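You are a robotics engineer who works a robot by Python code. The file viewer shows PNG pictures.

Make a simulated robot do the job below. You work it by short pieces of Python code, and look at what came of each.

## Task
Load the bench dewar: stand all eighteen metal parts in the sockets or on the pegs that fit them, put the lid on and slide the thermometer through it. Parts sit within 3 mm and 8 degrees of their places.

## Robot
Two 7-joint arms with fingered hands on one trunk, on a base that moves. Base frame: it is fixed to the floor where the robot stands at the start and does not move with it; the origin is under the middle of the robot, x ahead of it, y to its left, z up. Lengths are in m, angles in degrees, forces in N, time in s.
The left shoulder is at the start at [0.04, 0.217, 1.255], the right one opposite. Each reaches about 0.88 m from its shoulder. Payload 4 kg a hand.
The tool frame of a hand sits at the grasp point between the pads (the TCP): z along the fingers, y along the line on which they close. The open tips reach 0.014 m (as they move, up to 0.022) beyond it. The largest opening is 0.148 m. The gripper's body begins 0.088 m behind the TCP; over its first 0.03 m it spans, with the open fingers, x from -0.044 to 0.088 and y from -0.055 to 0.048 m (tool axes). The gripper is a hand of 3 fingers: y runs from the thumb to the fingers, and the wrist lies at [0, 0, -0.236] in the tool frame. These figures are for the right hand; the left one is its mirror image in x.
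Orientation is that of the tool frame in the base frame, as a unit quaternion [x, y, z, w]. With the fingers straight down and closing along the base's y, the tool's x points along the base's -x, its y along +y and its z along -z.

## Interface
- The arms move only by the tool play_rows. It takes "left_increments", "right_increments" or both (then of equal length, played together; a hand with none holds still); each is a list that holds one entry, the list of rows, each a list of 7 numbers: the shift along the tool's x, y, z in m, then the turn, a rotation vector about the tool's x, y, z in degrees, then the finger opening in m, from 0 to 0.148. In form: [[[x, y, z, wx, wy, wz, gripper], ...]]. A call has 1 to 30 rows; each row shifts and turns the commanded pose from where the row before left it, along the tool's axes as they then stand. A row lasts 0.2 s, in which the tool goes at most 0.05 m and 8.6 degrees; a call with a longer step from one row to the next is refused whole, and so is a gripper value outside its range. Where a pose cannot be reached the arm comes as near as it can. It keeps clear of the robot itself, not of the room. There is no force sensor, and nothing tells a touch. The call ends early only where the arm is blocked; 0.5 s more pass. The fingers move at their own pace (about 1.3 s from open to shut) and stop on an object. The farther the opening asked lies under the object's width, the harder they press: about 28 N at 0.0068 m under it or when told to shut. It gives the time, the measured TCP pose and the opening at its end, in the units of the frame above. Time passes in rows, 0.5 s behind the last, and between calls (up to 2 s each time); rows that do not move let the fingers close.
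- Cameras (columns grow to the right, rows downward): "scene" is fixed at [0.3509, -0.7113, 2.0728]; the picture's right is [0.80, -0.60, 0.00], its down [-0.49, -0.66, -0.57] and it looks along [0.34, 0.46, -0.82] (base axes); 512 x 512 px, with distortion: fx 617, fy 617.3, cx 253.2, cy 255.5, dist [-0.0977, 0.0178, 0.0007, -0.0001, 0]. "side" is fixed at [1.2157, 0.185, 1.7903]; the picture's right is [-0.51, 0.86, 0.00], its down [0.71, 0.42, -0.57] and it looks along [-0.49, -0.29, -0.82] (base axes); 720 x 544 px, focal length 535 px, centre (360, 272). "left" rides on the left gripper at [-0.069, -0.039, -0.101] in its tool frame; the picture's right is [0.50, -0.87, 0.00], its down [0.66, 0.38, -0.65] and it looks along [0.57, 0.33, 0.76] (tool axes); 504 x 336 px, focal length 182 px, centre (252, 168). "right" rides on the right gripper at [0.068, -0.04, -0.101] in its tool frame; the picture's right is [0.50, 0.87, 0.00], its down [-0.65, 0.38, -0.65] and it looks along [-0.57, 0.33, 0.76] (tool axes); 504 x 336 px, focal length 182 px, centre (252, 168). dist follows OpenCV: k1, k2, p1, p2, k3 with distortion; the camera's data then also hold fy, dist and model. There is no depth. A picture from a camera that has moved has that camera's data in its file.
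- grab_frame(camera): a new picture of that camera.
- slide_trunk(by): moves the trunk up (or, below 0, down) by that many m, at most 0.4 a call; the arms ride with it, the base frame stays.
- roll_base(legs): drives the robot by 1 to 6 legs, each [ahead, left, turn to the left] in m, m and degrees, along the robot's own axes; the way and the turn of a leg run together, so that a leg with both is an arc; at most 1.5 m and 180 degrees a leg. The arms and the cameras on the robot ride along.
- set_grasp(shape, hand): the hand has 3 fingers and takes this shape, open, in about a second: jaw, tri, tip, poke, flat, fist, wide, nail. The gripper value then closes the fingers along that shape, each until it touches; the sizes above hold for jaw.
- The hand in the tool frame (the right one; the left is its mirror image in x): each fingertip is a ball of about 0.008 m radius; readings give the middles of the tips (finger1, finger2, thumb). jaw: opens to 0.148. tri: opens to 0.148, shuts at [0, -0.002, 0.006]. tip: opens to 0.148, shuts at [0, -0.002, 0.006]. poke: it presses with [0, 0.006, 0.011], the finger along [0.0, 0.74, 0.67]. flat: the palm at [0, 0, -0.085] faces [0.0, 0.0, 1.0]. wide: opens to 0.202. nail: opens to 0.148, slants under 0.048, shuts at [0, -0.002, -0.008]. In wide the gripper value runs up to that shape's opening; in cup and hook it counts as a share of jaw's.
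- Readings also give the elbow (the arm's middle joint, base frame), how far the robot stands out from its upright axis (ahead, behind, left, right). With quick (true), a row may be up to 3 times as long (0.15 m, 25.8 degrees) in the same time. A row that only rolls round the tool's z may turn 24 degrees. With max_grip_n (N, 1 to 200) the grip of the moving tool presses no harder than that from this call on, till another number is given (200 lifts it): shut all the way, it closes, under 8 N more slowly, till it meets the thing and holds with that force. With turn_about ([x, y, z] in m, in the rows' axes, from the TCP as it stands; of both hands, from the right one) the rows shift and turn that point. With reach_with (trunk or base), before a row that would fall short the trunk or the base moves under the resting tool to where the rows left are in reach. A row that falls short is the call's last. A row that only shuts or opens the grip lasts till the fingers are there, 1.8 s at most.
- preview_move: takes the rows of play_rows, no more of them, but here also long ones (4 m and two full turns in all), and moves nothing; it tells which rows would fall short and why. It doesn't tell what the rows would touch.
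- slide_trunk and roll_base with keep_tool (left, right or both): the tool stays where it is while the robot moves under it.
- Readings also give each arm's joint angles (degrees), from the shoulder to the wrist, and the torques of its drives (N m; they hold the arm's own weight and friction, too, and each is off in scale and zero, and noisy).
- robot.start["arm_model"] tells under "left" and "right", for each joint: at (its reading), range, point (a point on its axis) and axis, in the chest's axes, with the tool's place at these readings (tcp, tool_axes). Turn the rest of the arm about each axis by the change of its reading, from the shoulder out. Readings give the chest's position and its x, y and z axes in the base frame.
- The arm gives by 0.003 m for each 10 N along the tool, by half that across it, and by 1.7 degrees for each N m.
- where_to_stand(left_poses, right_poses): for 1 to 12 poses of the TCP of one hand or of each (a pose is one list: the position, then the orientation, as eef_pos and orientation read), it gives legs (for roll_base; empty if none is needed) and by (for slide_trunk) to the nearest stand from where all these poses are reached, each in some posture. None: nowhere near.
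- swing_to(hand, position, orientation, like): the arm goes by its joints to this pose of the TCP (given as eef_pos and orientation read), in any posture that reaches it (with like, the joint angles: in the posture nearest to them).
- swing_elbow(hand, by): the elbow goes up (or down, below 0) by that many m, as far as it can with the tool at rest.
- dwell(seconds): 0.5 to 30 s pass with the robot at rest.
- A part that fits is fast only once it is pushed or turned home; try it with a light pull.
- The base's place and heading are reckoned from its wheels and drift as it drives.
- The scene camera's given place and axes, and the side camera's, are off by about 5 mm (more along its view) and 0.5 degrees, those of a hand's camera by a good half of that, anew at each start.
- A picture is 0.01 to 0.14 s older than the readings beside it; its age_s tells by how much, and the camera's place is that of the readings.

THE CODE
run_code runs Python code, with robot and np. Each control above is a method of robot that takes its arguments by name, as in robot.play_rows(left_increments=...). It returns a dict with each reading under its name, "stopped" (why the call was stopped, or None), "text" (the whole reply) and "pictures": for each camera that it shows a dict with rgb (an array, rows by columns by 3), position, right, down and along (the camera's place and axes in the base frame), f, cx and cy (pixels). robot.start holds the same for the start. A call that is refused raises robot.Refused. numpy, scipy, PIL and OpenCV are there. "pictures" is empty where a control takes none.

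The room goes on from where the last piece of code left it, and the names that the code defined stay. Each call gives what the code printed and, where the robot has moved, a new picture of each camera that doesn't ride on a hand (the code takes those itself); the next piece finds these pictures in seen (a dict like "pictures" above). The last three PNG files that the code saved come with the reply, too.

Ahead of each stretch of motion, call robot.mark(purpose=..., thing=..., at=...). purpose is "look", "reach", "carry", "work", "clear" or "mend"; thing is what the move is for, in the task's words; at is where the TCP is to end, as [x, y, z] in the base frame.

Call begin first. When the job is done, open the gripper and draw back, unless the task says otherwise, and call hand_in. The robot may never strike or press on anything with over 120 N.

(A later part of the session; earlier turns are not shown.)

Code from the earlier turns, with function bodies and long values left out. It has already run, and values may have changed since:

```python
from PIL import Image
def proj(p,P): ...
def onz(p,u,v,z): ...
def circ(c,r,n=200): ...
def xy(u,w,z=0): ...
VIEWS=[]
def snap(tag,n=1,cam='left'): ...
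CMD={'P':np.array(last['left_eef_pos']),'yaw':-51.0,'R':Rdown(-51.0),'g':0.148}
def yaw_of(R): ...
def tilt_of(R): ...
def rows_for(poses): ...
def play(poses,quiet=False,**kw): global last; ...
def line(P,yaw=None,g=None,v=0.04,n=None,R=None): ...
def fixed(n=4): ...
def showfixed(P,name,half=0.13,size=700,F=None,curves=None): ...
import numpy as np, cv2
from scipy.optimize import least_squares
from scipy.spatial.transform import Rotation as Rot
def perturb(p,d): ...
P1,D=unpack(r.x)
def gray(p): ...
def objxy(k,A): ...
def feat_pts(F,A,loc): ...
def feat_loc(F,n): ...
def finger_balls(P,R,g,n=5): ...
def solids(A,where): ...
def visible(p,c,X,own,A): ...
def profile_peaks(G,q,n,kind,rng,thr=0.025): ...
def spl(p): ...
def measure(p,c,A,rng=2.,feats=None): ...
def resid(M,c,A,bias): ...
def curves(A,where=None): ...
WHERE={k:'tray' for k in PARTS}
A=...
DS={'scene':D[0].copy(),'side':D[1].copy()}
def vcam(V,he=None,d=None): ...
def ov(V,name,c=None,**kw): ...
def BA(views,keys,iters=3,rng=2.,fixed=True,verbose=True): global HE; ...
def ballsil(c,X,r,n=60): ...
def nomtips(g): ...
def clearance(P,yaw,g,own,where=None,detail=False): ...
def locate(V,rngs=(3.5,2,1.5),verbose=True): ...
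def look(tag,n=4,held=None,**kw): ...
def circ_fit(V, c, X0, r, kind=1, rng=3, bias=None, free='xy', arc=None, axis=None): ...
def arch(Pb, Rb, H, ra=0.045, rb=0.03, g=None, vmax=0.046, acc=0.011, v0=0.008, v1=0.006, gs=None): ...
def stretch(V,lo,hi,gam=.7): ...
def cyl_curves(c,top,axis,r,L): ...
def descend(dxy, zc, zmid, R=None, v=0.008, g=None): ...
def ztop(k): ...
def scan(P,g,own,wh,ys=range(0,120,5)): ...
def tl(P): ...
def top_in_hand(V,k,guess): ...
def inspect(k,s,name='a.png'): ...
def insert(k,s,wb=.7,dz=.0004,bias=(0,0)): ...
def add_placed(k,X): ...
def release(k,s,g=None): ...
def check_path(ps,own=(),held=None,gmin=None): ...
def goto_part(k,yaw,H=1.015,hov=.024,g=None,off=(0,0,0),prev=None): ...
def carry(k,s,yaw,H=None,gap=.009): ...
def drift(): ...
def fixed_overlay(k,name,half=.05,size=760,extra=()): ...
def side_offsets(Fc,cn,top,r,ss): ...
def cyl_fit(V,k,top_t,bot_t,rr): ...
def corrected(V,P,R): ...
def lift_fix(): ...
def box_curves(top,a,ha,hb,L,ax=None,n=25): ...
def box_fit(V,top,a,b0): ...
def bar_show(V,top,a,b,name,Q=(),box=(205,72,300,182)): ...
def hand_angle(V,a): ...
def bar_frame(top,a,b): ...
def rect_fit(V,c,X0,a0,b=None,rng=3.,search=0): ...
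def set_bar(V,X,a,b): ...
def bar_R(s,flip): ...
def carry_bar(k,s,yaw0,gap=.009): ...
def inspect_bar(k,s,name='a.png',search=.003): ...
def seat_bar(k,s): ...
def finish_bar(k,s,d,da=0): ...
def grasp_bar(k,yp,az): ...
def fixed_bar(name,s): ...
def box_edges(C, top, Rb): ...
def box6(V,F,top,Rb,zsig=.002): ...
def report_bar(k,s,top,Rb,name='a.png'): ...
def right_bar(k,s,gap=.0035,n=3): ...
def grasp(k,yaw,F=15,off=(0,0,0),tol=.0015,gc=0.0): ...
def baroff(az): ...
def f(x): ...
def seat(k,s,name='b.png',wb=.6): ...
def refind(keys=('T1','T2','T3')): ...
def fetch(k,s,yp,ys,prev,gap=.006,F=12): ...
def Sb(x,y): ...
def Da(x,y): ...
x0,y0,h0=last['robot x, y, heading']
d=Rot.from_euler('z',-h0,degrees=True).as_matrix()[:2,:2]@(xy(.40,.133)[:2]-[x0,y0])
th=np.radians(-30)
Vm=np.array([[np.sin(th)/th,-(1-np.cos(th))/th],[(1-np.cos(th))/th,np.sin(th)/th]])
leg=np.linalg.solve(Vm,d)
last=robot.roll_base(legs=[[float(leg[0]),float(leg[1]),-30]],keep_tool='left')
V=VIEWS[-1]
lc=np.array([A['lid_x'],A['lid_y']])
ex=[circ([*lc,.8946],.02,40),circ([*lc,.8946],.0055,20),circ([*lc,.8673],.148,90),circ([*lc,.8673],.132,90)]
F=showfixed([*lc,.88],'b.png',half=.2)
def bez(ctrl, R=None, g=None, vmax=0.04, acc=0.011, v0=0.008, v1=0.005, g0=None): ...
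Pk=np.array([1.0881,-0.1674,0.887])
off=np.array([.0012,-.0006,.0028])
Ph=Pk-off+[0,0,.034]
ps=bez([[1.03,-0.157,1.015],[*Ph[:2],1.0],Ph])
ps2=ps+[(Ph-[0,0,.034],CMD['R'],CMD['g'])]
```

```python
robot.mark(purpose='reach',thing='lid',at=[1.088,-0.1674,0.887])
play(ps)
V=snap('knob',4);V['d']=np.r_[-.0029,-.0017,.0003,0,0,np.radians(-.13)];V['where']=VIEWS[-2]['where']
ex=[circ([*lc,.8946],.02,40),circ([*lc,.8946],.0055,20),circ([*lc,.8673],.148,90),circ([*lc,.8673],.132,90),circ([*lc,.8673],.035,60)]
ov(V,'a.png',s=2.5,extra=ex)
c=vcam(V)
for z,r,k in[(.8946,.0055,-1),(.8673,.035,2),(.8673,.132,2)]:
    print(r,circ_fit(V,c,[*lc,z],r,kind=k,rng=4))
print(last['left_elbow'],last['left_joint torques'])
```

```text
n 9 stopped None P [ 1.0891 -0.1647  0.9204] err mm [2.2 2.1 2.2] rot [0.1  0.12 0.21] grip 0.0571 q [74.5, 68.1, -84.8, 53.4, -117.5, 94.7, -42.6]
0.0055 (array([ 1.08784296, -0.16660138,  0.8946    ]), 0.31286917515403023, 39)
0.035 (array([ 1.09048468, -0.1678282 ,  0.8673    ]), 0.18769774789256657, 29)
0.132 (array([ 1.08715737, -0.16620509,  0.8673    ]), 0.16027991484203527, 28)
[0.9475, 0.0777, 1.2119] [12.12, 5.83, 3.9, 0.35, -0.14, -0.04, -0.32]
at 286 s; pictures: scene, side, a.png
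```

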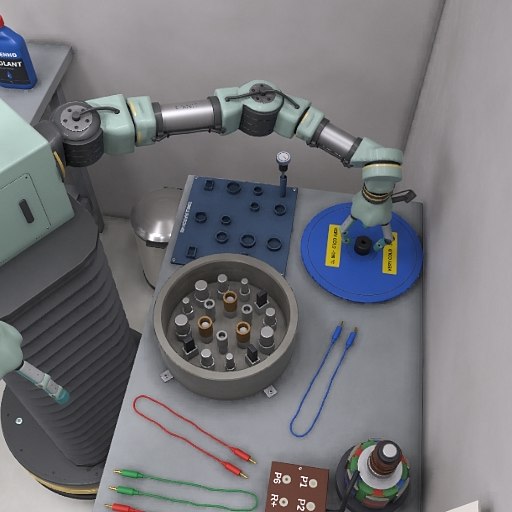

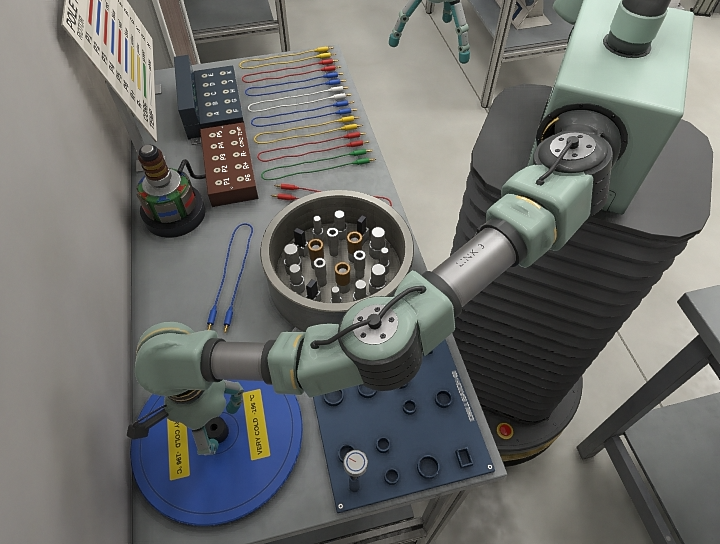

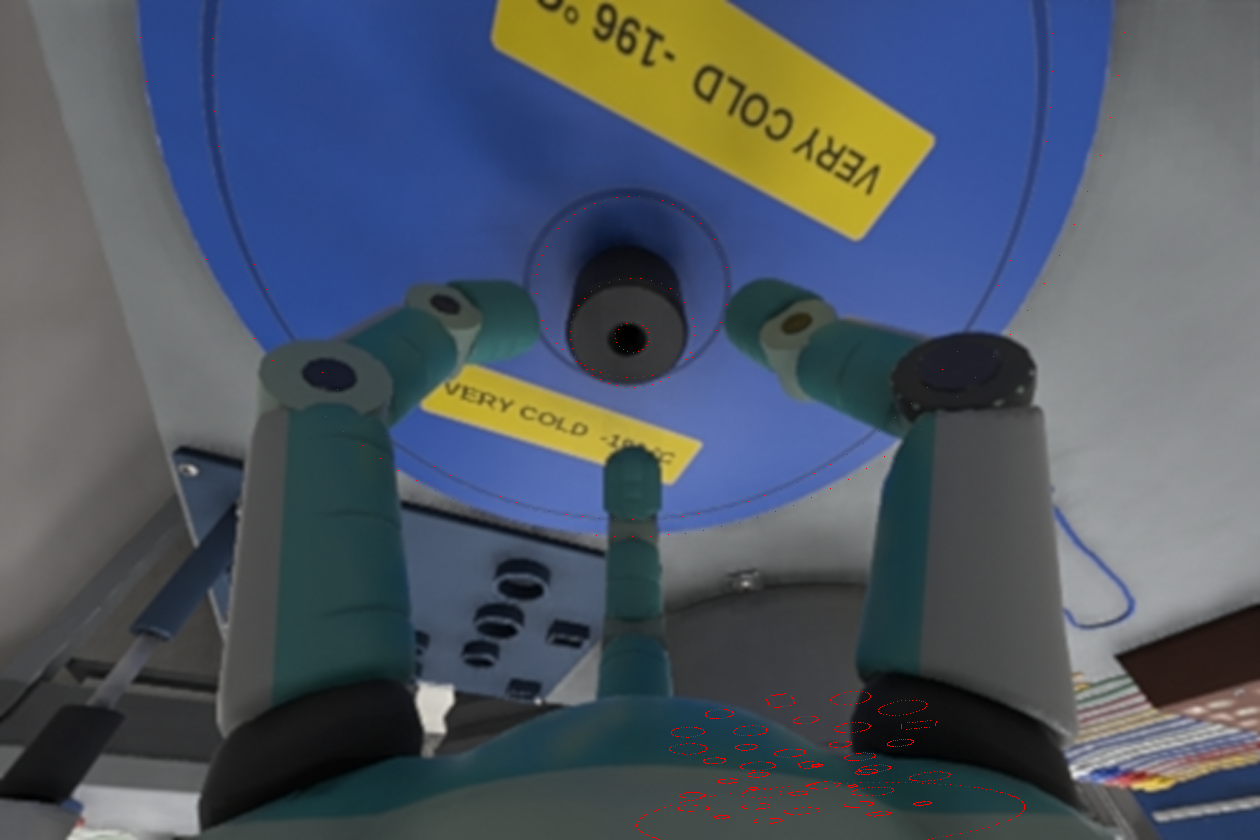

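```python
P=CMD['P']+[.0014,-.0008,-.0337]
ps=line(P,v=.012,n=4)
ps+=[(P,CMD['R'],0.0)]
play(ps,max_grip_n=28)
V=snap('knobgrip',4);V['d']=np.r_[-.0029,-.0017,.0003,0,0,np.radians(-.13)];V['where']=VIEWS[-2]['where']
ov(V,'a.png',s=2.5,extra=ex)
print(last['left_fingertips'],last['left_joint torques'])
c=vcam(V)
for z,r,k in[(.8946,.0055,-1),(.8673,.035,2),(.8673,.132,2)]:
    print(r,circ_fit(V,c,[*lc,z],r,kind=k,rng=4))
```

```text
n 5 stopped None P [ 1.0906 -0.1655  0.8865] err mm [2.3 2.1 2. ] rot [0.22 0.13 0.21] grip 0.0345 q [70.0, 65.8, -83.7, 49.4, -114.8, 90.0, -42.8]
[[-0.0217, 0.0128, 0.0064], [0.0206, 0.0116, 0.006], [-0.0001, -0.0249, 0.0048]] [13.1, 6.72, 4.27, 0.31, 0.06, -0.12, -0.35]
0.0055 (array([ 1.08758067, -0.16712298,  0.8946    ]), 0.3527323948510122, 37)
0.035 (array([ 1.09044211, -0.1688659 ,  0.8673    ]), 0.25344016461368263, 16)
0.132 (array([ 1.08918372, -0.16643681,  0.8673    ]), 0.18040717678900378, 24)
at 289 s; pictures: scene, side, a.png
```

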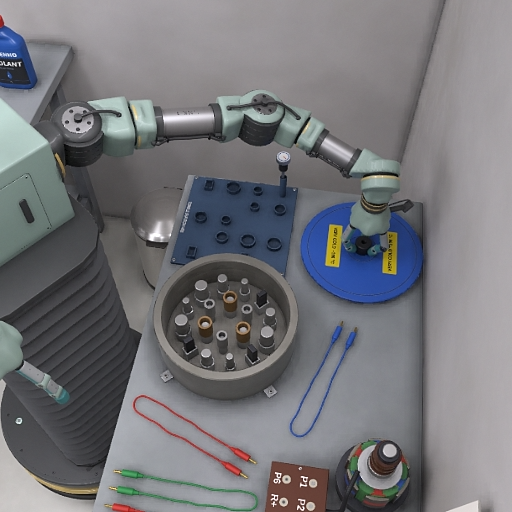

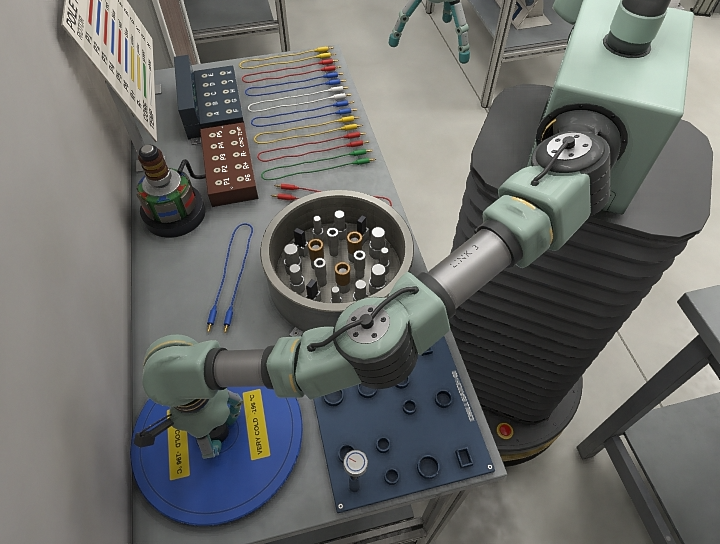

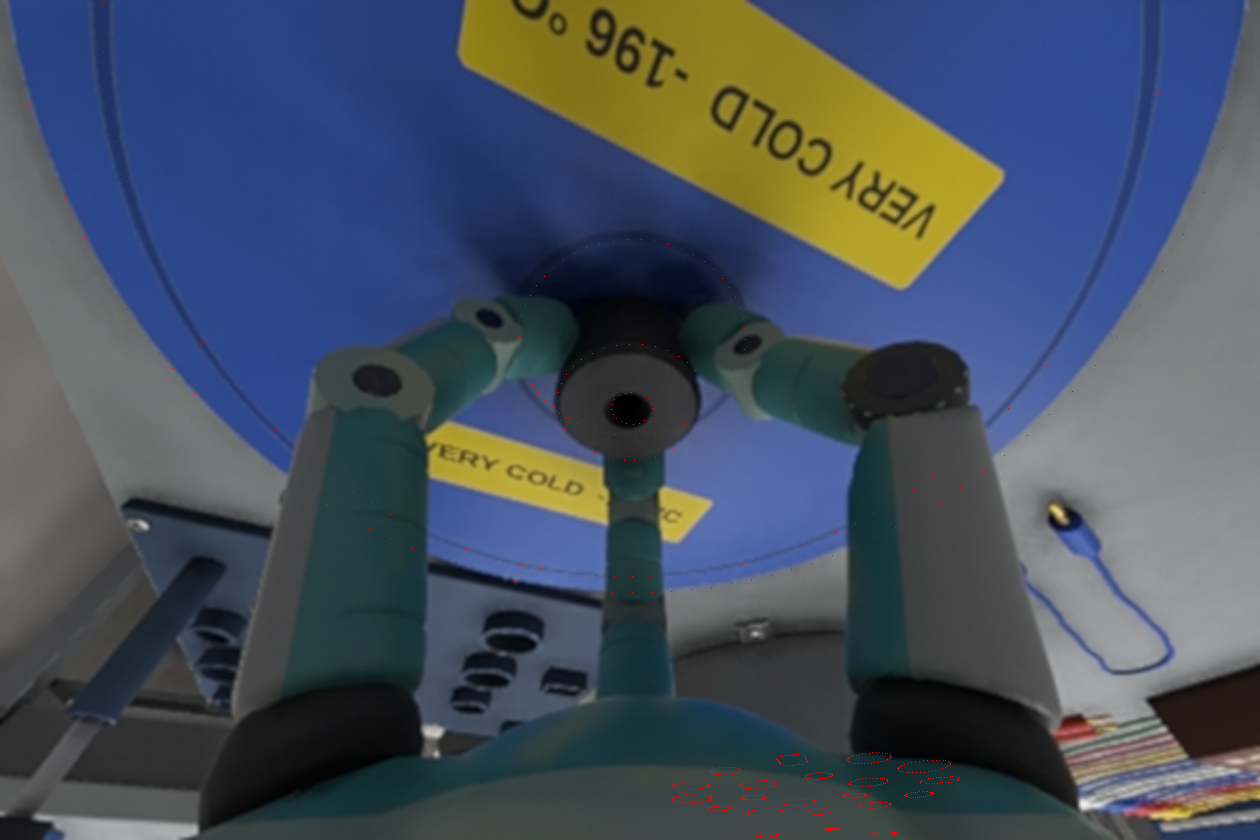

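```python
F0=F
robot.mark(purpose='carry',thing='lid',at=[0.6945,-0.1683,0.993])
P0=CMD['P'].copy()
ps=[(P0+np.array(d),CMD['R'],0.0) for d in([-.0002,0,.003],[-.0008,0,.009],[-.002,0,.016])]
play(ps)
V0=VIEWS[-1]
V=snap('lidlift',4);V['d']=V0['d'];V['where']=V0['where']
print(last['left_fingertips'],last['left_joint torques'])
a=V0['rgbf'];b=V['rgbf']
Image.fromarray(cv2.resize(np.vstack([b,np.clip(128+2*(b-a),0,255)]).astype(np.uint8),None,fx=2,fy=2,interpolation=cv2.INTER_CUBIC)).save('a.png')
```

```text
n 3 stopped None P [ 1.0874 -0.1651  0.902 ] err mm [1.1 2.5 1.5] rot [0.1  0.12 0.21] grip 0.0346 q [72.0, 67.3, -84.2, 52.3, -116.2, 92.1, -41.9]
[[-0.0217, 0.0128, 0.0064], [0.0206, 0.0116, 0.006], [-0.0003, -0.0228, 0.0055]] [13.82, 6.6, 4.74, -0.37, -0.01, -0.06, -0.43]
at 290 s; pictures: scene, side, a.png
```

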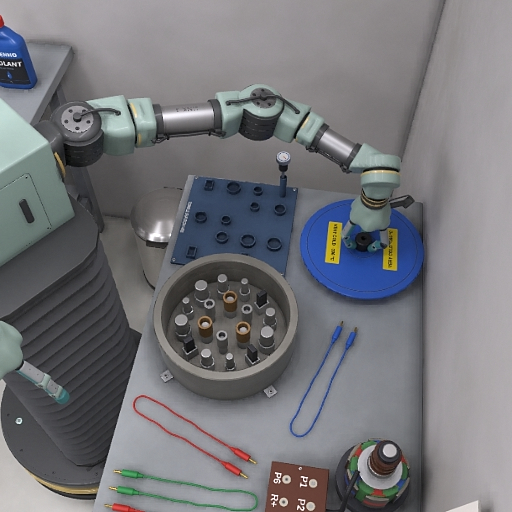

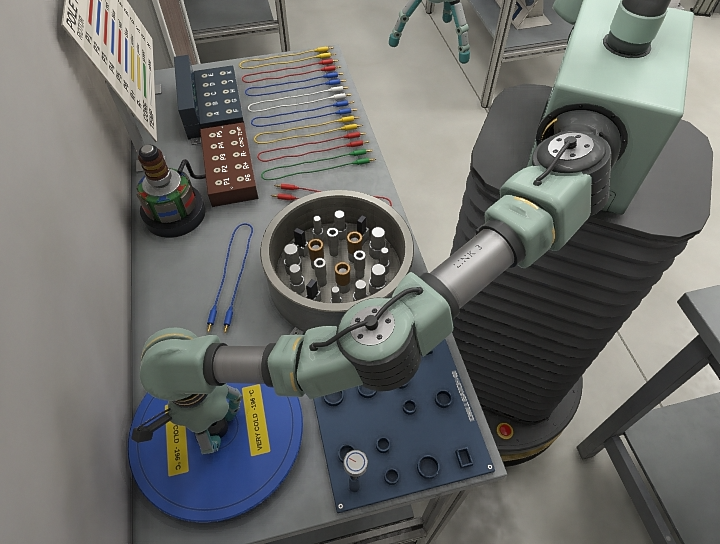

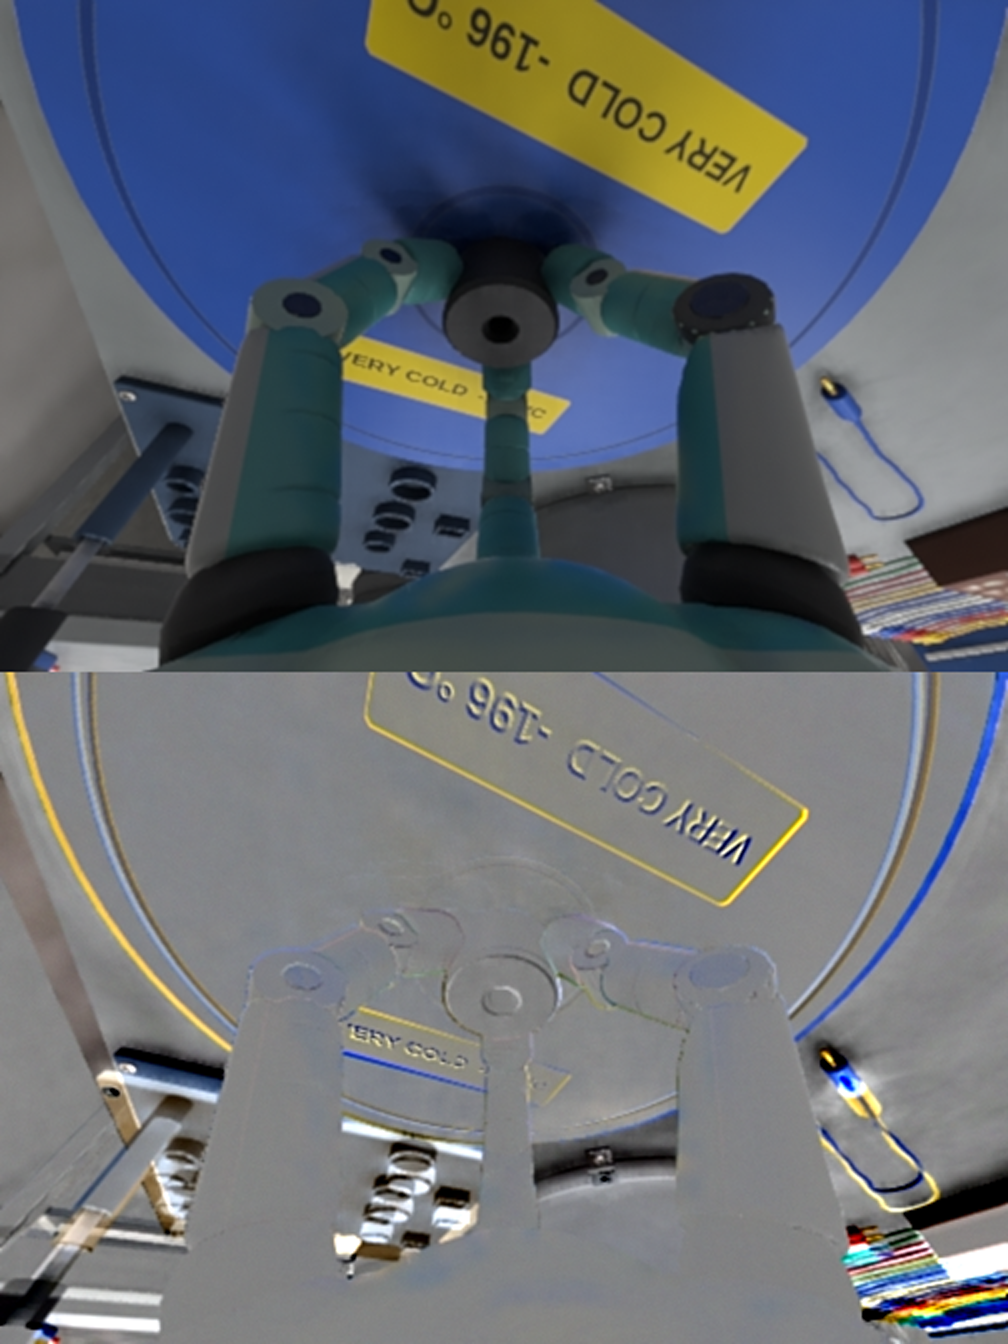

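```python
from scipy.ndimage import map_coordinates,gaussian_filter,binary_erosion,binary_dilation
def chroma(im):
    im=im.astype(np.float32)+8
    return (im[...,2]-im[...,0])/(im[...,2]+im[...,0])
LZ=.8673;LC=np.array([*lc,LZ])
def lid_template(im,c,mask=None,sig=.8):
    C=gaussian_filter(chroma(im),sig);g=np.hypot(*np.gradient(C))
    vs,us=np.nonzero(g>.04);X=np.array([onz(c,u,v,LZ) for u,v in zip(us,vs)]);r=np.linalg.norm(X[:,:2]-lc,axis=1)
    ok=(r>.045)&(r<.153)
    if mask is not None: ok&=mask[vs,us]
    ok&=(us>4)&(us<im.shape[1]-5)&(vs>4)&(vs<im.shape[0]-5)
    return X[ok]-LC,C[vs[ok],us[ok]],us[ok],vs[ok]
def lid_fit(items,x0,sigs=(2.5,1.3,.8)):
    # items: (image,cam,template fn of sigma -> X,val,valid mask); x=(pos, rotvec)
    x=np.array(x0,float)
    for sg in sigs:
        pre=[]
        for im,c,T,vm in items:
            X,val,_,_=T(sg);C=gaussian_filter(chroma(im),sg)
            q=proj(c,x[:3]+Rot.from_rotvec(x[3:]).apply(X));ok=(q[:,0]>2)&(q[:,0]<im.shape[1]-3)&(q[:,1]>2)&(q[:,1]<im.shape[0]-3)
            if vm is not None: ok[ok]&=vm[q[ok,1].round().astype(int),q[ok,0].round().astype(int)]
            pre.append((C,c,X[ok],val[ok]))
        def f(y):
            out=[]
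            for C,c,X,val in pre:
                q=proj(c,y[:3]+Rot.from_rotvec(y[3:]).apply(X));out.append(map_coordinates(C,[q[:,1],q[:,0]],order=1,mode='nearest')-val)
            return np.concatenate(out)
        r=least_squares(f,x,loss='cauchy',f_scale=.04,x_scale=[.001]*3+[.01]*3);x=r.x
    return x,float(np.median(np.abs(r.fun))),len(r.fun)
mh=np.zeros((336,504),np.uint8)
cv2.fillPoly(mh,[(np.array([[0,0],[1260,0],[1260,420],[1010,420],[985,330],[680,280],[440,280],[295,335],[270,420],[0,420]])/2.5).astype(np.int32),(np.array([[445,445],[590,470],[590,600],[445,560]])/2.5).astype(np.int32),(np.array([[680,450],[830,470],[830,560],[680,610]])/2.5).astype(np.int32)],1);mh=mh>0
c0=vcam(V0);_tc={}
def Th(sg):
    if sg not in _tc:_tc[sg]=lid_template(V0['rgbf'],c0,mh,sg)
    return _tc[sg]
def lid_in_hand(V,x0=None):
    x,res,n=lid_fit([(V['rgbf'],c0,Th,mh)],np.r_[LC,0,0,0] if x0 is None else x0)
    print('lid in hand: shift mm',((x[:3]-LC)*1e3).round(2),'rot deg',np.degrees(x[3:]).round(2),'res',round(res,3),n);return x
x1=lid_in_hand(V)
V2=snap('lidlift2',4);x2=lid_in_hand(V2,x1)
```

```text
lid in hand: shift mm [-0.16  0.15  0.12] rot deg [-1.15  0.05  0.21] res 0.007 5981
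lid in hand: shift mm [-0.16  0.15  0.12] rot deg [-1.15  0.05  0.21] res 0.007 5981
at 290 s; pictures: none, as the robot has not moved
```

```python
DC=np.array([A['dew_x'],A['dew_y']])
# lid top centre relative to the commanded TCP at the grasp
rel=LC-P0;print('rel',rel)
Pt=np.r_[DC-rel[:2],0.9645+.017+.014-rel[2]]
y=Pt[1]
ps=bez([[1.075,y,1.06],[1.03,y,1.085],[.85,y,1.05],[Pt[0]+.003,y,1.06],Pt],vmax=.04,acc=.008,v0=.006,v1=.004)
for p in ps:
    L=p[0]+rel;print(p[0].round(4),'gap xy',round(np.linalg.norm(L[:2]-DC)-.298,3),'under-rim',round(L[2]-.017-.9645,3))
pv=robot.preview_move(left_increments=[rows_for(ps)]);print(pv['text'])
```

```text
rel [-0.0002  0.0002 -0.0172]
[ 1.0859 -0.1676  0.9062] gap xy 0.093 under-rim -0.093
[ 1.0847 -0.1677  0.9194] gap xy 0.092 under-rim -0.079
[ 1.0821 -0.1678  0.9402] gap xy 0.089 under-rim -0.059
[ 1.0762 -0.168   0.9681] gap xy 0.084 under-rim -0.031
[ 1.0627 -0.1682  1.0015] gap xy 0.07 under-rim 0.003
[ 1.0376 -0.1683  1.0297] gap xy 0.045 under-rim 0.031
[ 1.0038 -0.1684  1.0467] gap xy 0.011 under-rim 0.048
[ 0.9667 -0.1685  1.0548] gap xy -0.026 under-rim 0.056
[ 0.9288 -0.1685  1.058 ] gap xy -0.064 under-rim 0.059
[ 0.8908 -0.1685  1.0582] gap xy -0.102 under-rim 0.06
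[ 0.8528 -0.1685  1.0566] gap xy -0.14 under-rim 0.058
[ 0.8148 -0.1685  1.0535] gap xy -0.178 under-rim 0.055
[ 0.7771 -0.1685  1.0489] gap xy -0.216 under-rim 0.05
[ 0.7434 -0.1685  1.0428] gap xy -0.249 under-rim 0.044
[ 0.7179 -0.1685  1.0353] gap xy -0.275 under-rim 0.037
[ 0.7015 -0.1685  1.0258] gap xy -0.291 under-rim 0.027
[ 0.6953 -0.1685  1.0164] gap xy -0.297 under-rim 0.018
[ 0.6947 -0.1685  1.0127] gap xy -0.298 under-rim 0.014
every row is in reach
left fingertips at the last pose, as now bent (base frame): [[0.716, -0.151, 1.009], [0.674, -0.16, 1.009], [0.701, -0.19, 1.01]]
at 290 s; pictures: scene, side
```

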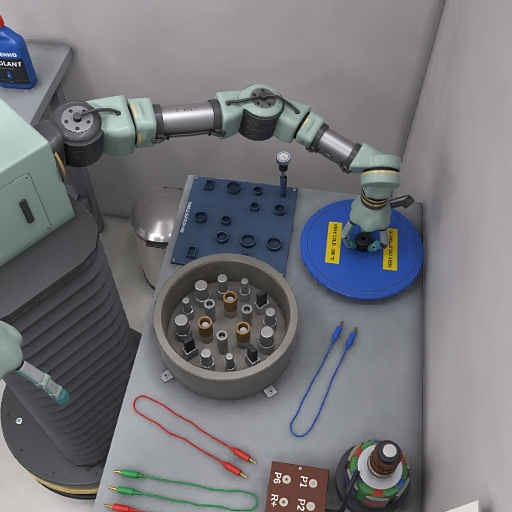

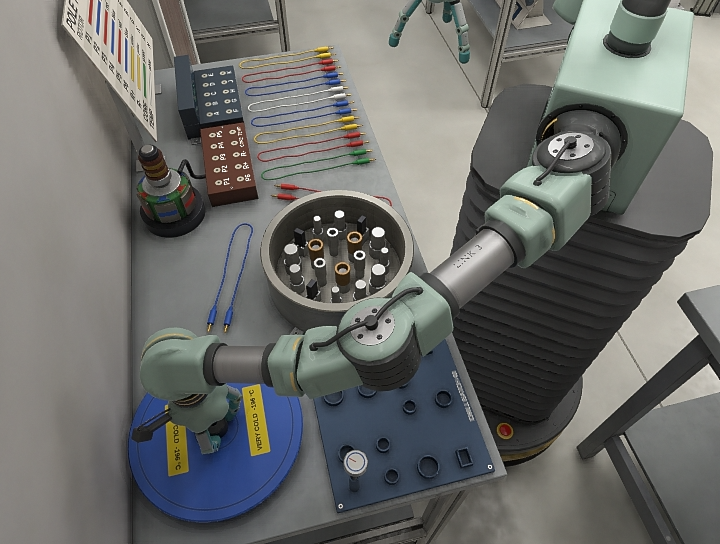

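```python
Fpre=fixed(6)
Pt=Pt+[0,0,.003]
ps=bez([[1.075,y,1.06],[1.03,y,1.085],[.85,y,1.05],[Pt[0]+.003,y,1.06],Pt],vmax=.04,acc=.008,v0=.006,v1=.004)
play(ps)
V=snap('lidhover',4);x3=lid_in_hand(V,x1)
Image.fromarray(cv2.resize(V['rgbf'].astype(np.uint8),None,fx=2.5,fy=2.5,interpolation=cv2.INTER_CUBIC)).save('a.png')
F1=showfixed([*DC,.98],'b.png',half=.2,size=900)
```

```text
n 18 stopped None P [ 0.6966 -0.1692  1.019 ] err mm [ 1.9 -0.7  3.3] rot [0.1  0.12 0.21] grip 0.0347 q [82.5, 56.1, -79.1, 125.1, -130.8, 118.4, 29.5]
lid in hand: shift mm [-0.13  0.49  0.36] rot deg [-1.8  -0.24 -0.65] res 0.017 5898
at 295 s; pictures: scene, side, a.png, b.png
```

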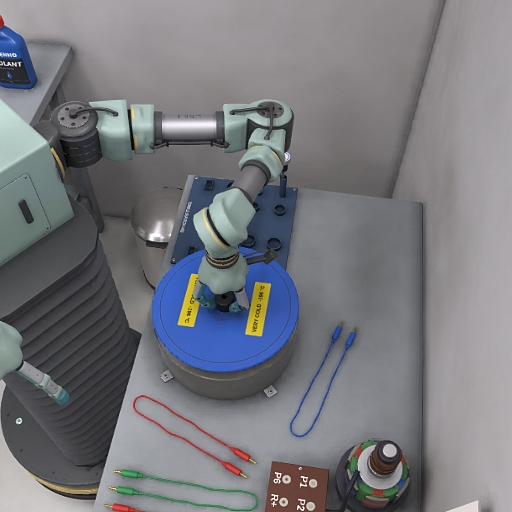

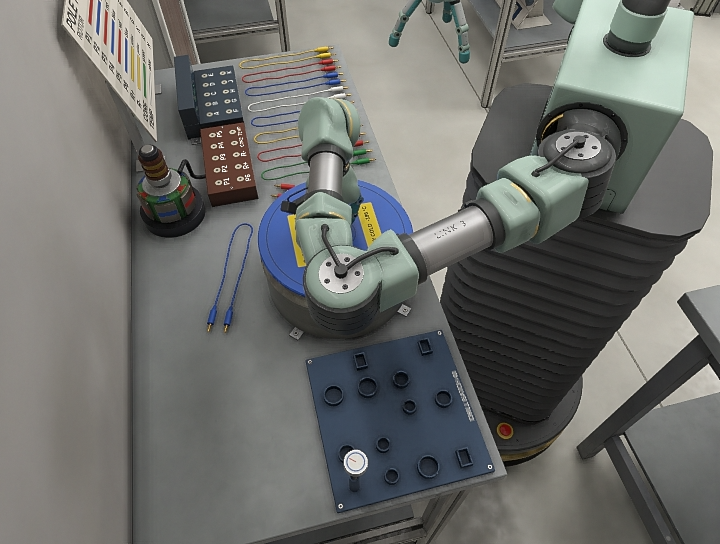

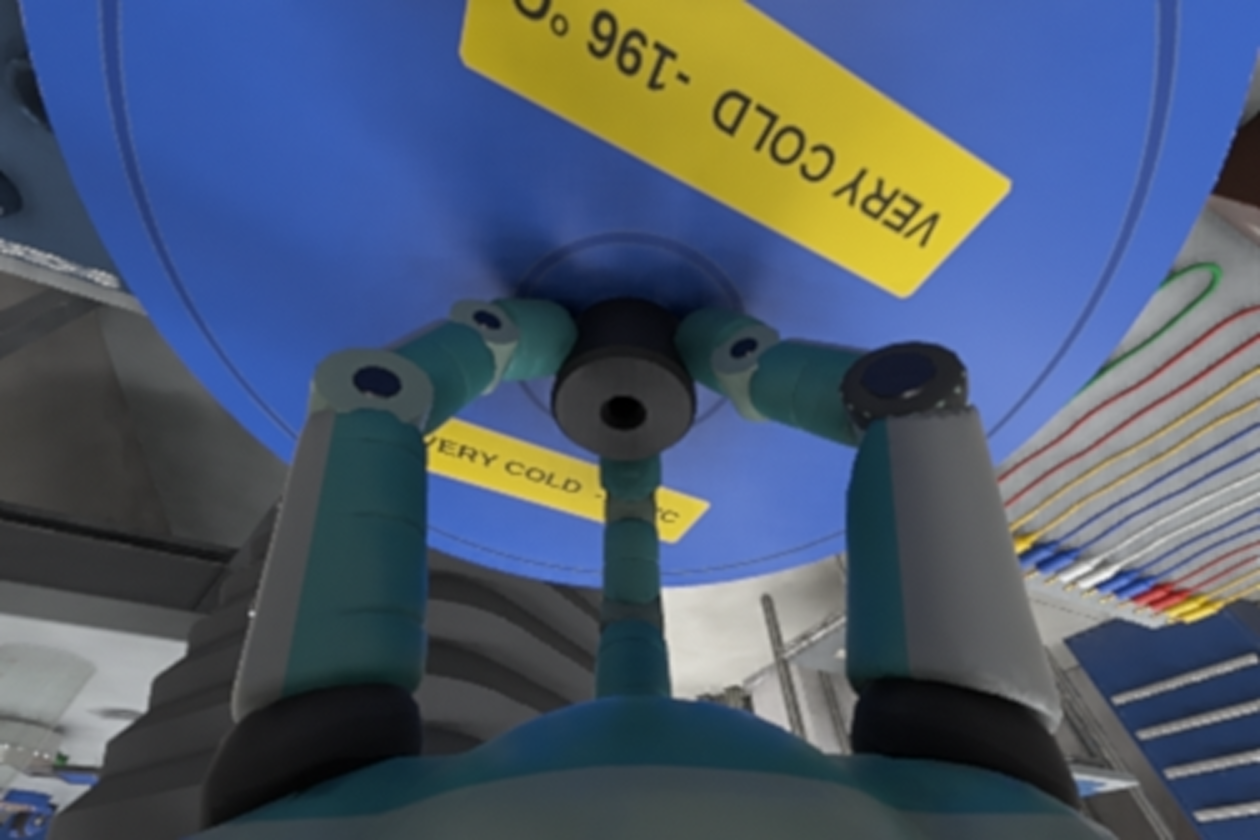

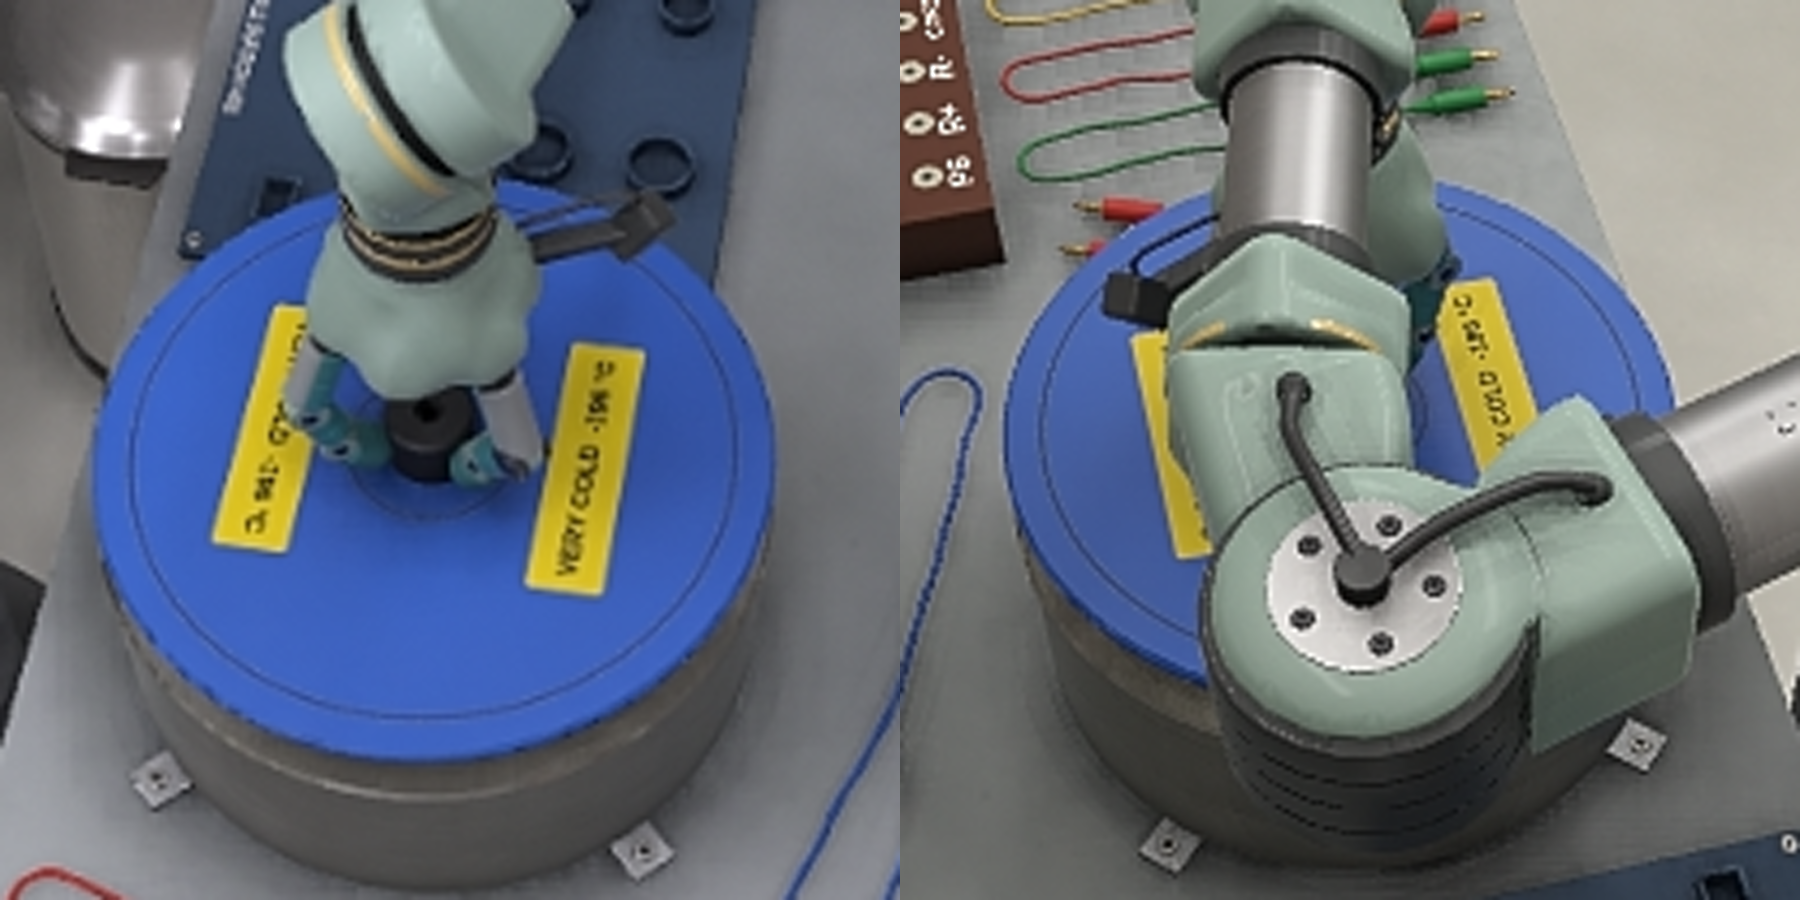

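```python
F1=fixed(8)
def cams(F): return {cn:perturb(F[cn],DS[cn]) for cn in F}
C0=cams(F0)
# label corners from the resting picture
im=F0['side']['rgbf'];ch=chroma(im);m=(ch<-.3).astype(np.uint8)
vs,us=np.nonzero(m);X=np.array([onz(C0['side'],u,v,LZ) for u,v in zip(us,vs)])-LC;X=X[np.linalg.norm(X[:,:2],axis=1)<.12]
w_,v_=np.linalg.eigh(np.cov(X[:,:2].T));ax=v_[:,1];ang=np.arctan2(ax[1],ax[0]);a=X[:,:2]@ax;b=X[:,:2]@np.array([-ax[1],ax[0]])
print(np.degrees(ang),np.percentile(np.abs(a),[1,99]),np.percentile(b,[1,99]))
LG0=np.array([.132,.148,.006,np.percentile(np.abs(a),1),np.percentile(np.abs(a),99),np.percentile(b,99)])
def lid_pts(G,pos,Rm,cam):
    # points, tangents, outward normals (3D), kind
    rg,re,th,a0,a1,hb=G;out=[]
    t=np.linspace(0,2*np.pi,120,endpoint=False);e=np.stack([np.cos(t),np.sin(t),0*t],1);tg=np.stack([-np.sin(t),np.cos(t),0*t],1)
    out.append((rg*e,tg,e,np.zeros(len(t),int)))
    near=(e@Rm.T@(np.array(cam['position'])-pos)-re)>0
    out.append((re*e-np.outer(near,[0,0,th]),tg,e,np.ones(len(t),int)))
    for s in(1,-1):
        k=np.linspace(-.9,.9,16)
        for a,sg in((a0,-1),(a1,1)):
            out.append((np.stack([s*a+0*k,k*hb,0*k],1),np.tile([0,1.,0],(16,1)),np.tile([s*sg,0,0.],(16,1)),np.full(16,2)))
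        k=np.linspace(.2,.8,6)
        for sg in(1,-1):
            out.append((np.stack([s*(a0+k*(a1-a0)),sg*hb+0*k,0*k],1),np.tile([1.,0,0],(6,1)),np.tile([0,sg,0.],(6,1)),np.full(6,2)))
    X,T,N,K=[np.concatenate(z) for z in zip(*out)]
    return pos+X@Rm.T,T@Rm.T,N@Rm.T,K
def lid_meas(im,cam,G,pos,Rm,rng):
    X,T,N,K=lid_pts(G,pos,Rm,cam);q=proj(cam,X);t=proj(cam,X+1e-4*T)-q;t/=np.linalg.norm(t,axis=1)[:,None];n=np.stack([-t[:,1],t[:,0]],1);n*=np.sign(((proj(cam,X+1e-4*N)-q)*n).sum(1))[:,None]
    s=np.arange(-rng-3,rng+3.01,.1);S=q[:,None]+s[None,:,None]*n[:,None]
    pr=np.stack([np.mean([map_coordinates(im[...,j],[S[...,1]+d*t[:,None,1],S[...,0]+d*t[:,None,0]],order=3,mode='nearest') for d in(-1,0,1)],0) for j in range(3)],-1)
    Q=q.copy();ok=np.zeros(len(q),bool);inn=np.abs(s)<=rng
    from scipy.ndimage import gaussian_filter1d as g1
    for i in range(len(q)):
        p=pr[i];bl=p[:,2]-p[:,0];isblue=lambda j:(p[j,2]>1.55*p[j,0])&(p[j,2]>1.35*p[j,1])&(p[j,2]>90)
        if K[i]==0:
            d=g1(p[:,2],5,order=2);j=np.argmax(np.where(inn,d,-9));good=isblue(j-28) and isblue(j+28) and (p[j-20,2]+p[j+20,2])/2-p[j,2]>6
        elif K[i]==1:
            d=-g1(bl,5,order=1);j=np.argmax(np.where(inn,d,-9));good=isblue(j-25) and not isblue(j+25) and bl[j-25]-bl[j+25]>45
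        else:
            d=-g1(p[:,0]+p[:,1],5,order=1);j=np.argmax(np.where(inn,d,-9));good=isblue(j+25) and p[j-20,0]>p[j-20,2]+60
        ok[i]=good and abs(s[j])<rng-.05;Q[i]=q[i]+s[j]*n[i]
    return Q,n,ok,K
def lid_pose(Fs,xs,G,freeG=False,rngs=(4,2,1.5),level=(),verbose=True):
    xs=[np.array(x,float) for x in xs];G=np.array(G,float);Rz=Rot.from_rotvec([0,0,ang]).as_matrix()
    Rm=lambda x:Rot.from_rotvec(x[3:]).as_matrix()@Rz
    for rng in rngs:
        M=[]
        for k,F in enumerate(Fs):
            for cn,c in cams(F).items():M.append((k,c,*lid_meas(F[cn]['rgbf'],c,G,xs[k][:3],Rm(xs[k]),rng),cn))
        def f(y,split=False):
            g=y[:6] if freeG else G;out=[]
            for k,c,Q,n,ok,K,cn in M:
                x=y[6+6*k:12+6*k];X=lid_pts(g,x[:3],Rm(x),c)[0];out.append((((proj(c,X)-Q)*n).sum(1)*np.where(K==1,.6,1))[ok])
            if split:return out
            out.append((y[:6]-G)*(10 if freeG else 1e3))
            for k in level:out.append(y[9+6*k:11+6*k]*1e4)
            return np.concatenate(out)
        r=least_squares(f,np.r_[G,np.concatenate(xs)],loss='cauchy',f_scale=.25,x_scale=.001)
        if freeG:G=r.x[:6]
        xs=[r.x[6+6*k:12+6*k] for k in range(len(Fs))]
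    sd=np.sqrt(np.diag(np.linalg.inv(r.jac.T@r.jac)))*.2
    if verbose:
        print('G',G.round(4),[(m[-1],len(o),round(float(np.median(np.abs(o))*1.48),2)) for m,o in zip(M,f(r.x,True)) if len(o)])
        for k,x in enumerate(xs):print('pos',x[:3].round(4),'off dewar mm',((x[:2]-DC)*1e3).round(2),'rot',np.degrees(x[3:]).round(2),'sd',(sd[6+6*k:9+6*k]*1e3).round(2),np.degrees(sd[9+6*k:12+6*k]).round(2))
    return xs,G
xs,LG=lid_pose([F0,F1],[np.r_[LC,0,0,0],np.r_[CMD['P']+rel,np.radians([-1.8,-.24,-.65])]],LG0,freeG=True,level=(0,),rngs=(4,3,2,1.5))
```

```text
135.5004128761382 [0.05280542 0.08210632] [-0.05928511  0.05930837]
G [0.1308 0.1468 0.007  0.051  0.084  0.0624] [('scene', 292, 0.15), ('side', 320, 0.15), ('scene', 275, 0.14), ('side', 168, 0.15)]
pos [ 1.0882 -0.1674  0.8673] off dewar mm [393.78   0.95] rot [ 0.    0.   -0.15] sd [0.03 0.04 0.09] [0.   0.   0.05]
pos [ 0.694  -0.1695  1.0003] off dewar mm [-0.43 -1.18] rot [-1.96 -0.05 -0.77] sd [0.04 0.06 0.1 ] [0.05 0.05 0.06]
at 295 s; pictures: none, as the robot has not moved
```

```python
x=xs[1];Rc=Rot.from_rotvec([-x[3],-x[4],0]).as_matrix()
lv=np.array([0,0,-.0197]);sh=np.r_[DC-x[:2],0]-(Rc@lv-lv)
Pa=CMD['P'].copy();Ra=CMD['R'].copy();Rb=Rc@Ra;dz=.9725-x[2];print(sh,dz)
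ps=[]
for f,h in[(.45,.1),(.85,.27),(1,.47),(1,.65),(1,.8),(1,.92),(1,1)]:
    ps.append((Pa+sh*f+[0,0,dz*h],Rot.from_rotvec(np.array([-x[3],-x[4],0])*f).as_matrix()@Ra,0.0))
play(ps)
V=snap('lidset',4);x4=lid_in_hand(V,x3)
F2=fixed(8)
xs2,_=lid_pose([F2],[np.r_[DC,.9725,0,0,x[5]]],LG)
print(last['left_joint torques'])
showfixed([*DC,.98],'b.png',half=.2,size=900,F=F2);
```

```text
[ 4.48328023e-04  5.08774909e-04 -1.15683777e-05] -0.027785572005922465
n 7 stopped None P [ 0.6966 -0.1676  0.9925] err mm [1.5 0.4 4.6] rot [0.09 0.13 0.1 ] grip 0.0347 q [79.3, 55.5, -80.6, 123.4, -132.0, 116.3, 29.5]
lid in hand: shift mm [-0.26  0.57  0.42] rot deg [-1.71 -0.16 -0.34] res 0.016 5915
G [0.1308 0.1468 0.007  0.051  0.084  0.0624] [('scene', 281, 0.14), ('side', 160, 0.14)]
pos [ 0.6947 -0.1678  0.9728] off dewar mm [0.3 0.5] rot [-0.06 -0.   -0.39] sd [0.04 0.05 0.1 ] [0.06 0.05 0.06]
[12.88, 3.16, 5.83, 1.16, 0.04, -0.04, -0.35]
at 296 s; pictures: scene, side, b.png
```

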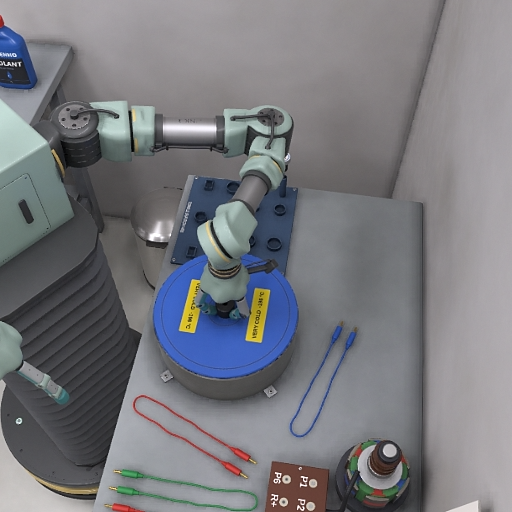

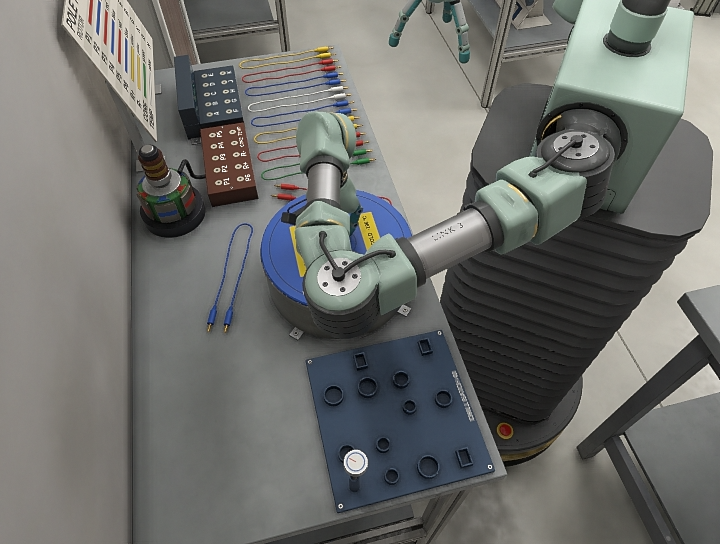

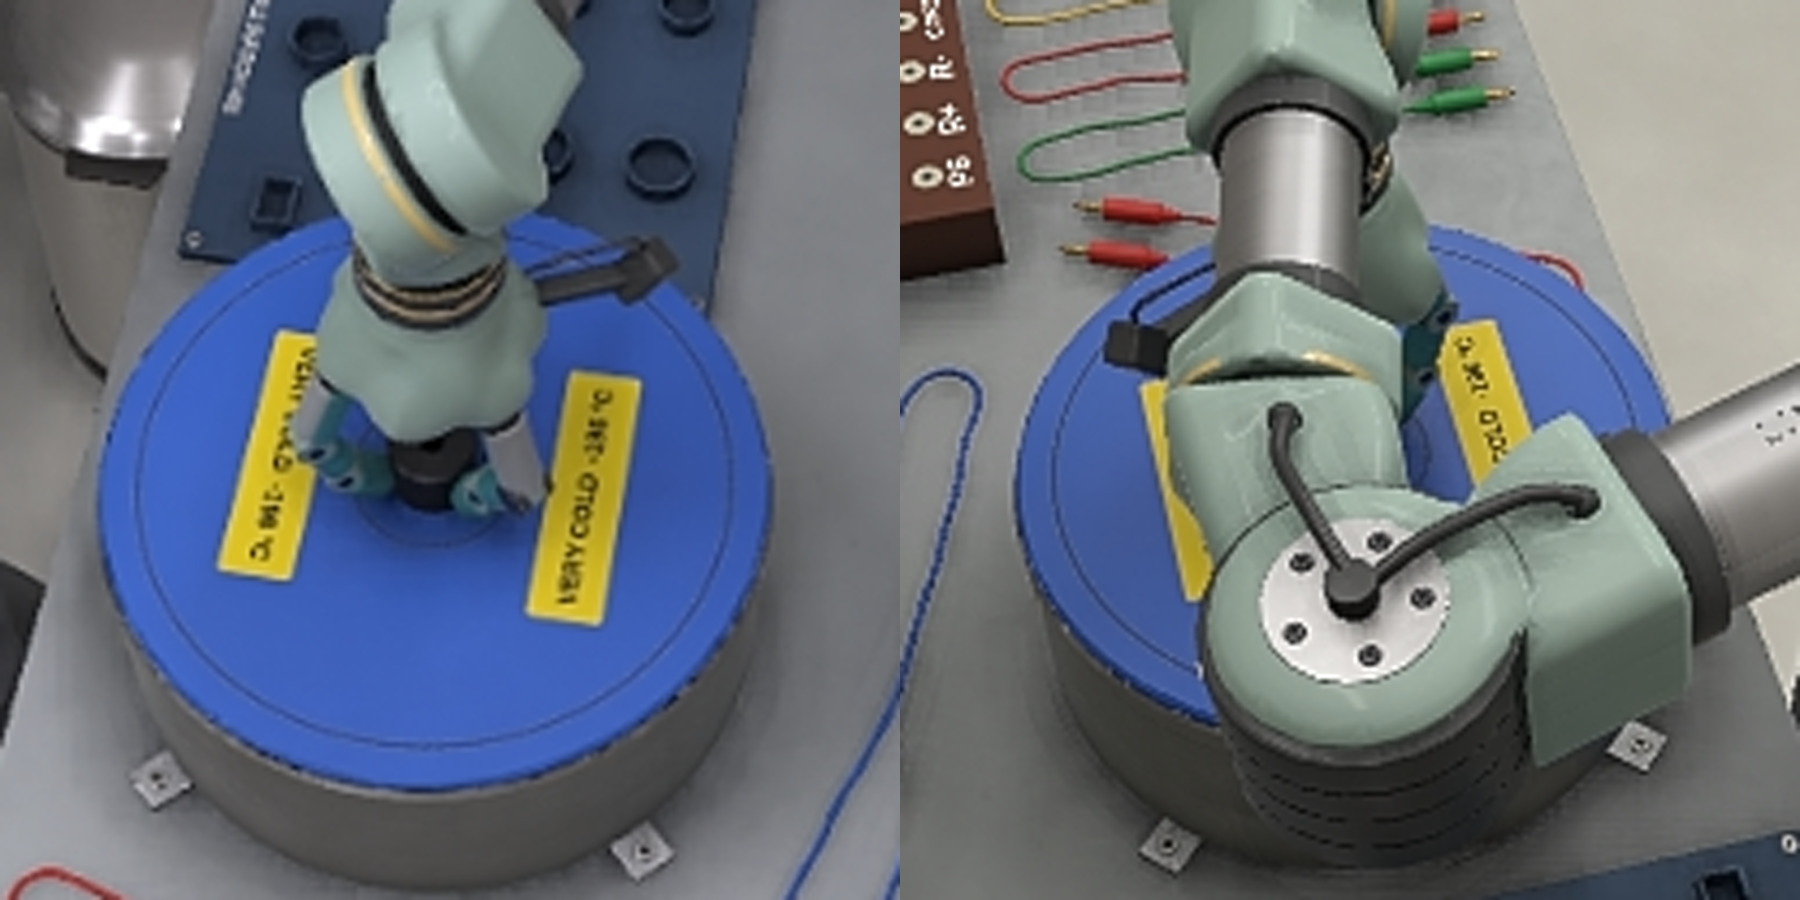

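```python
robot.mark(purpose='work',thing='lid (press home)',at=[0.6945,-0.1683,0.990])
Pa=CMD['P'].copy()
ps=[(Pa+np.array([-.0002,-.0003,-.005])*f,CMD['R'],0.0) for f in(.4,.75,1)]
play(ps)
V=snap('lidpress',4);x5=lid_in_hand(V,x4)
F3=fixed(8)
xs3,_=lid_pose([F3],xs2,LG)
print(last['left_joint torques'])
```

```text
n 3 stopped None P [ 0.6965 -0.1677  0.992 ] err mm [1.6 0.6 9.1] rot [-0.01 -0.    0.33] grip 0.0347 q [79.2, 55.5, -80.6, 123.2, -132.1, 116.1, 29.4]
lid in hand: shift mm [-0.23  0.75  0.92] rot deg [-1.61 -0.16 -0.38] res 0.017 5915
G [0.1308 0.1468 0.007  0.051  0.084  0.0624] [('scene', 281, 0.13), ('side', 161, 0.14)]
pos [ 0.6948 -0.1678  0.9728] off dewar mm [0.31 0.53] rot [-0.07  0.01 -0.39] sd [0.04 0.05 0.09] [0.05 0.05 0.06]
[9.38, 2.88, 2.9, 0.34, -0.18, -0.36, -0.36]
at 297 s; pictures: scene, side
```

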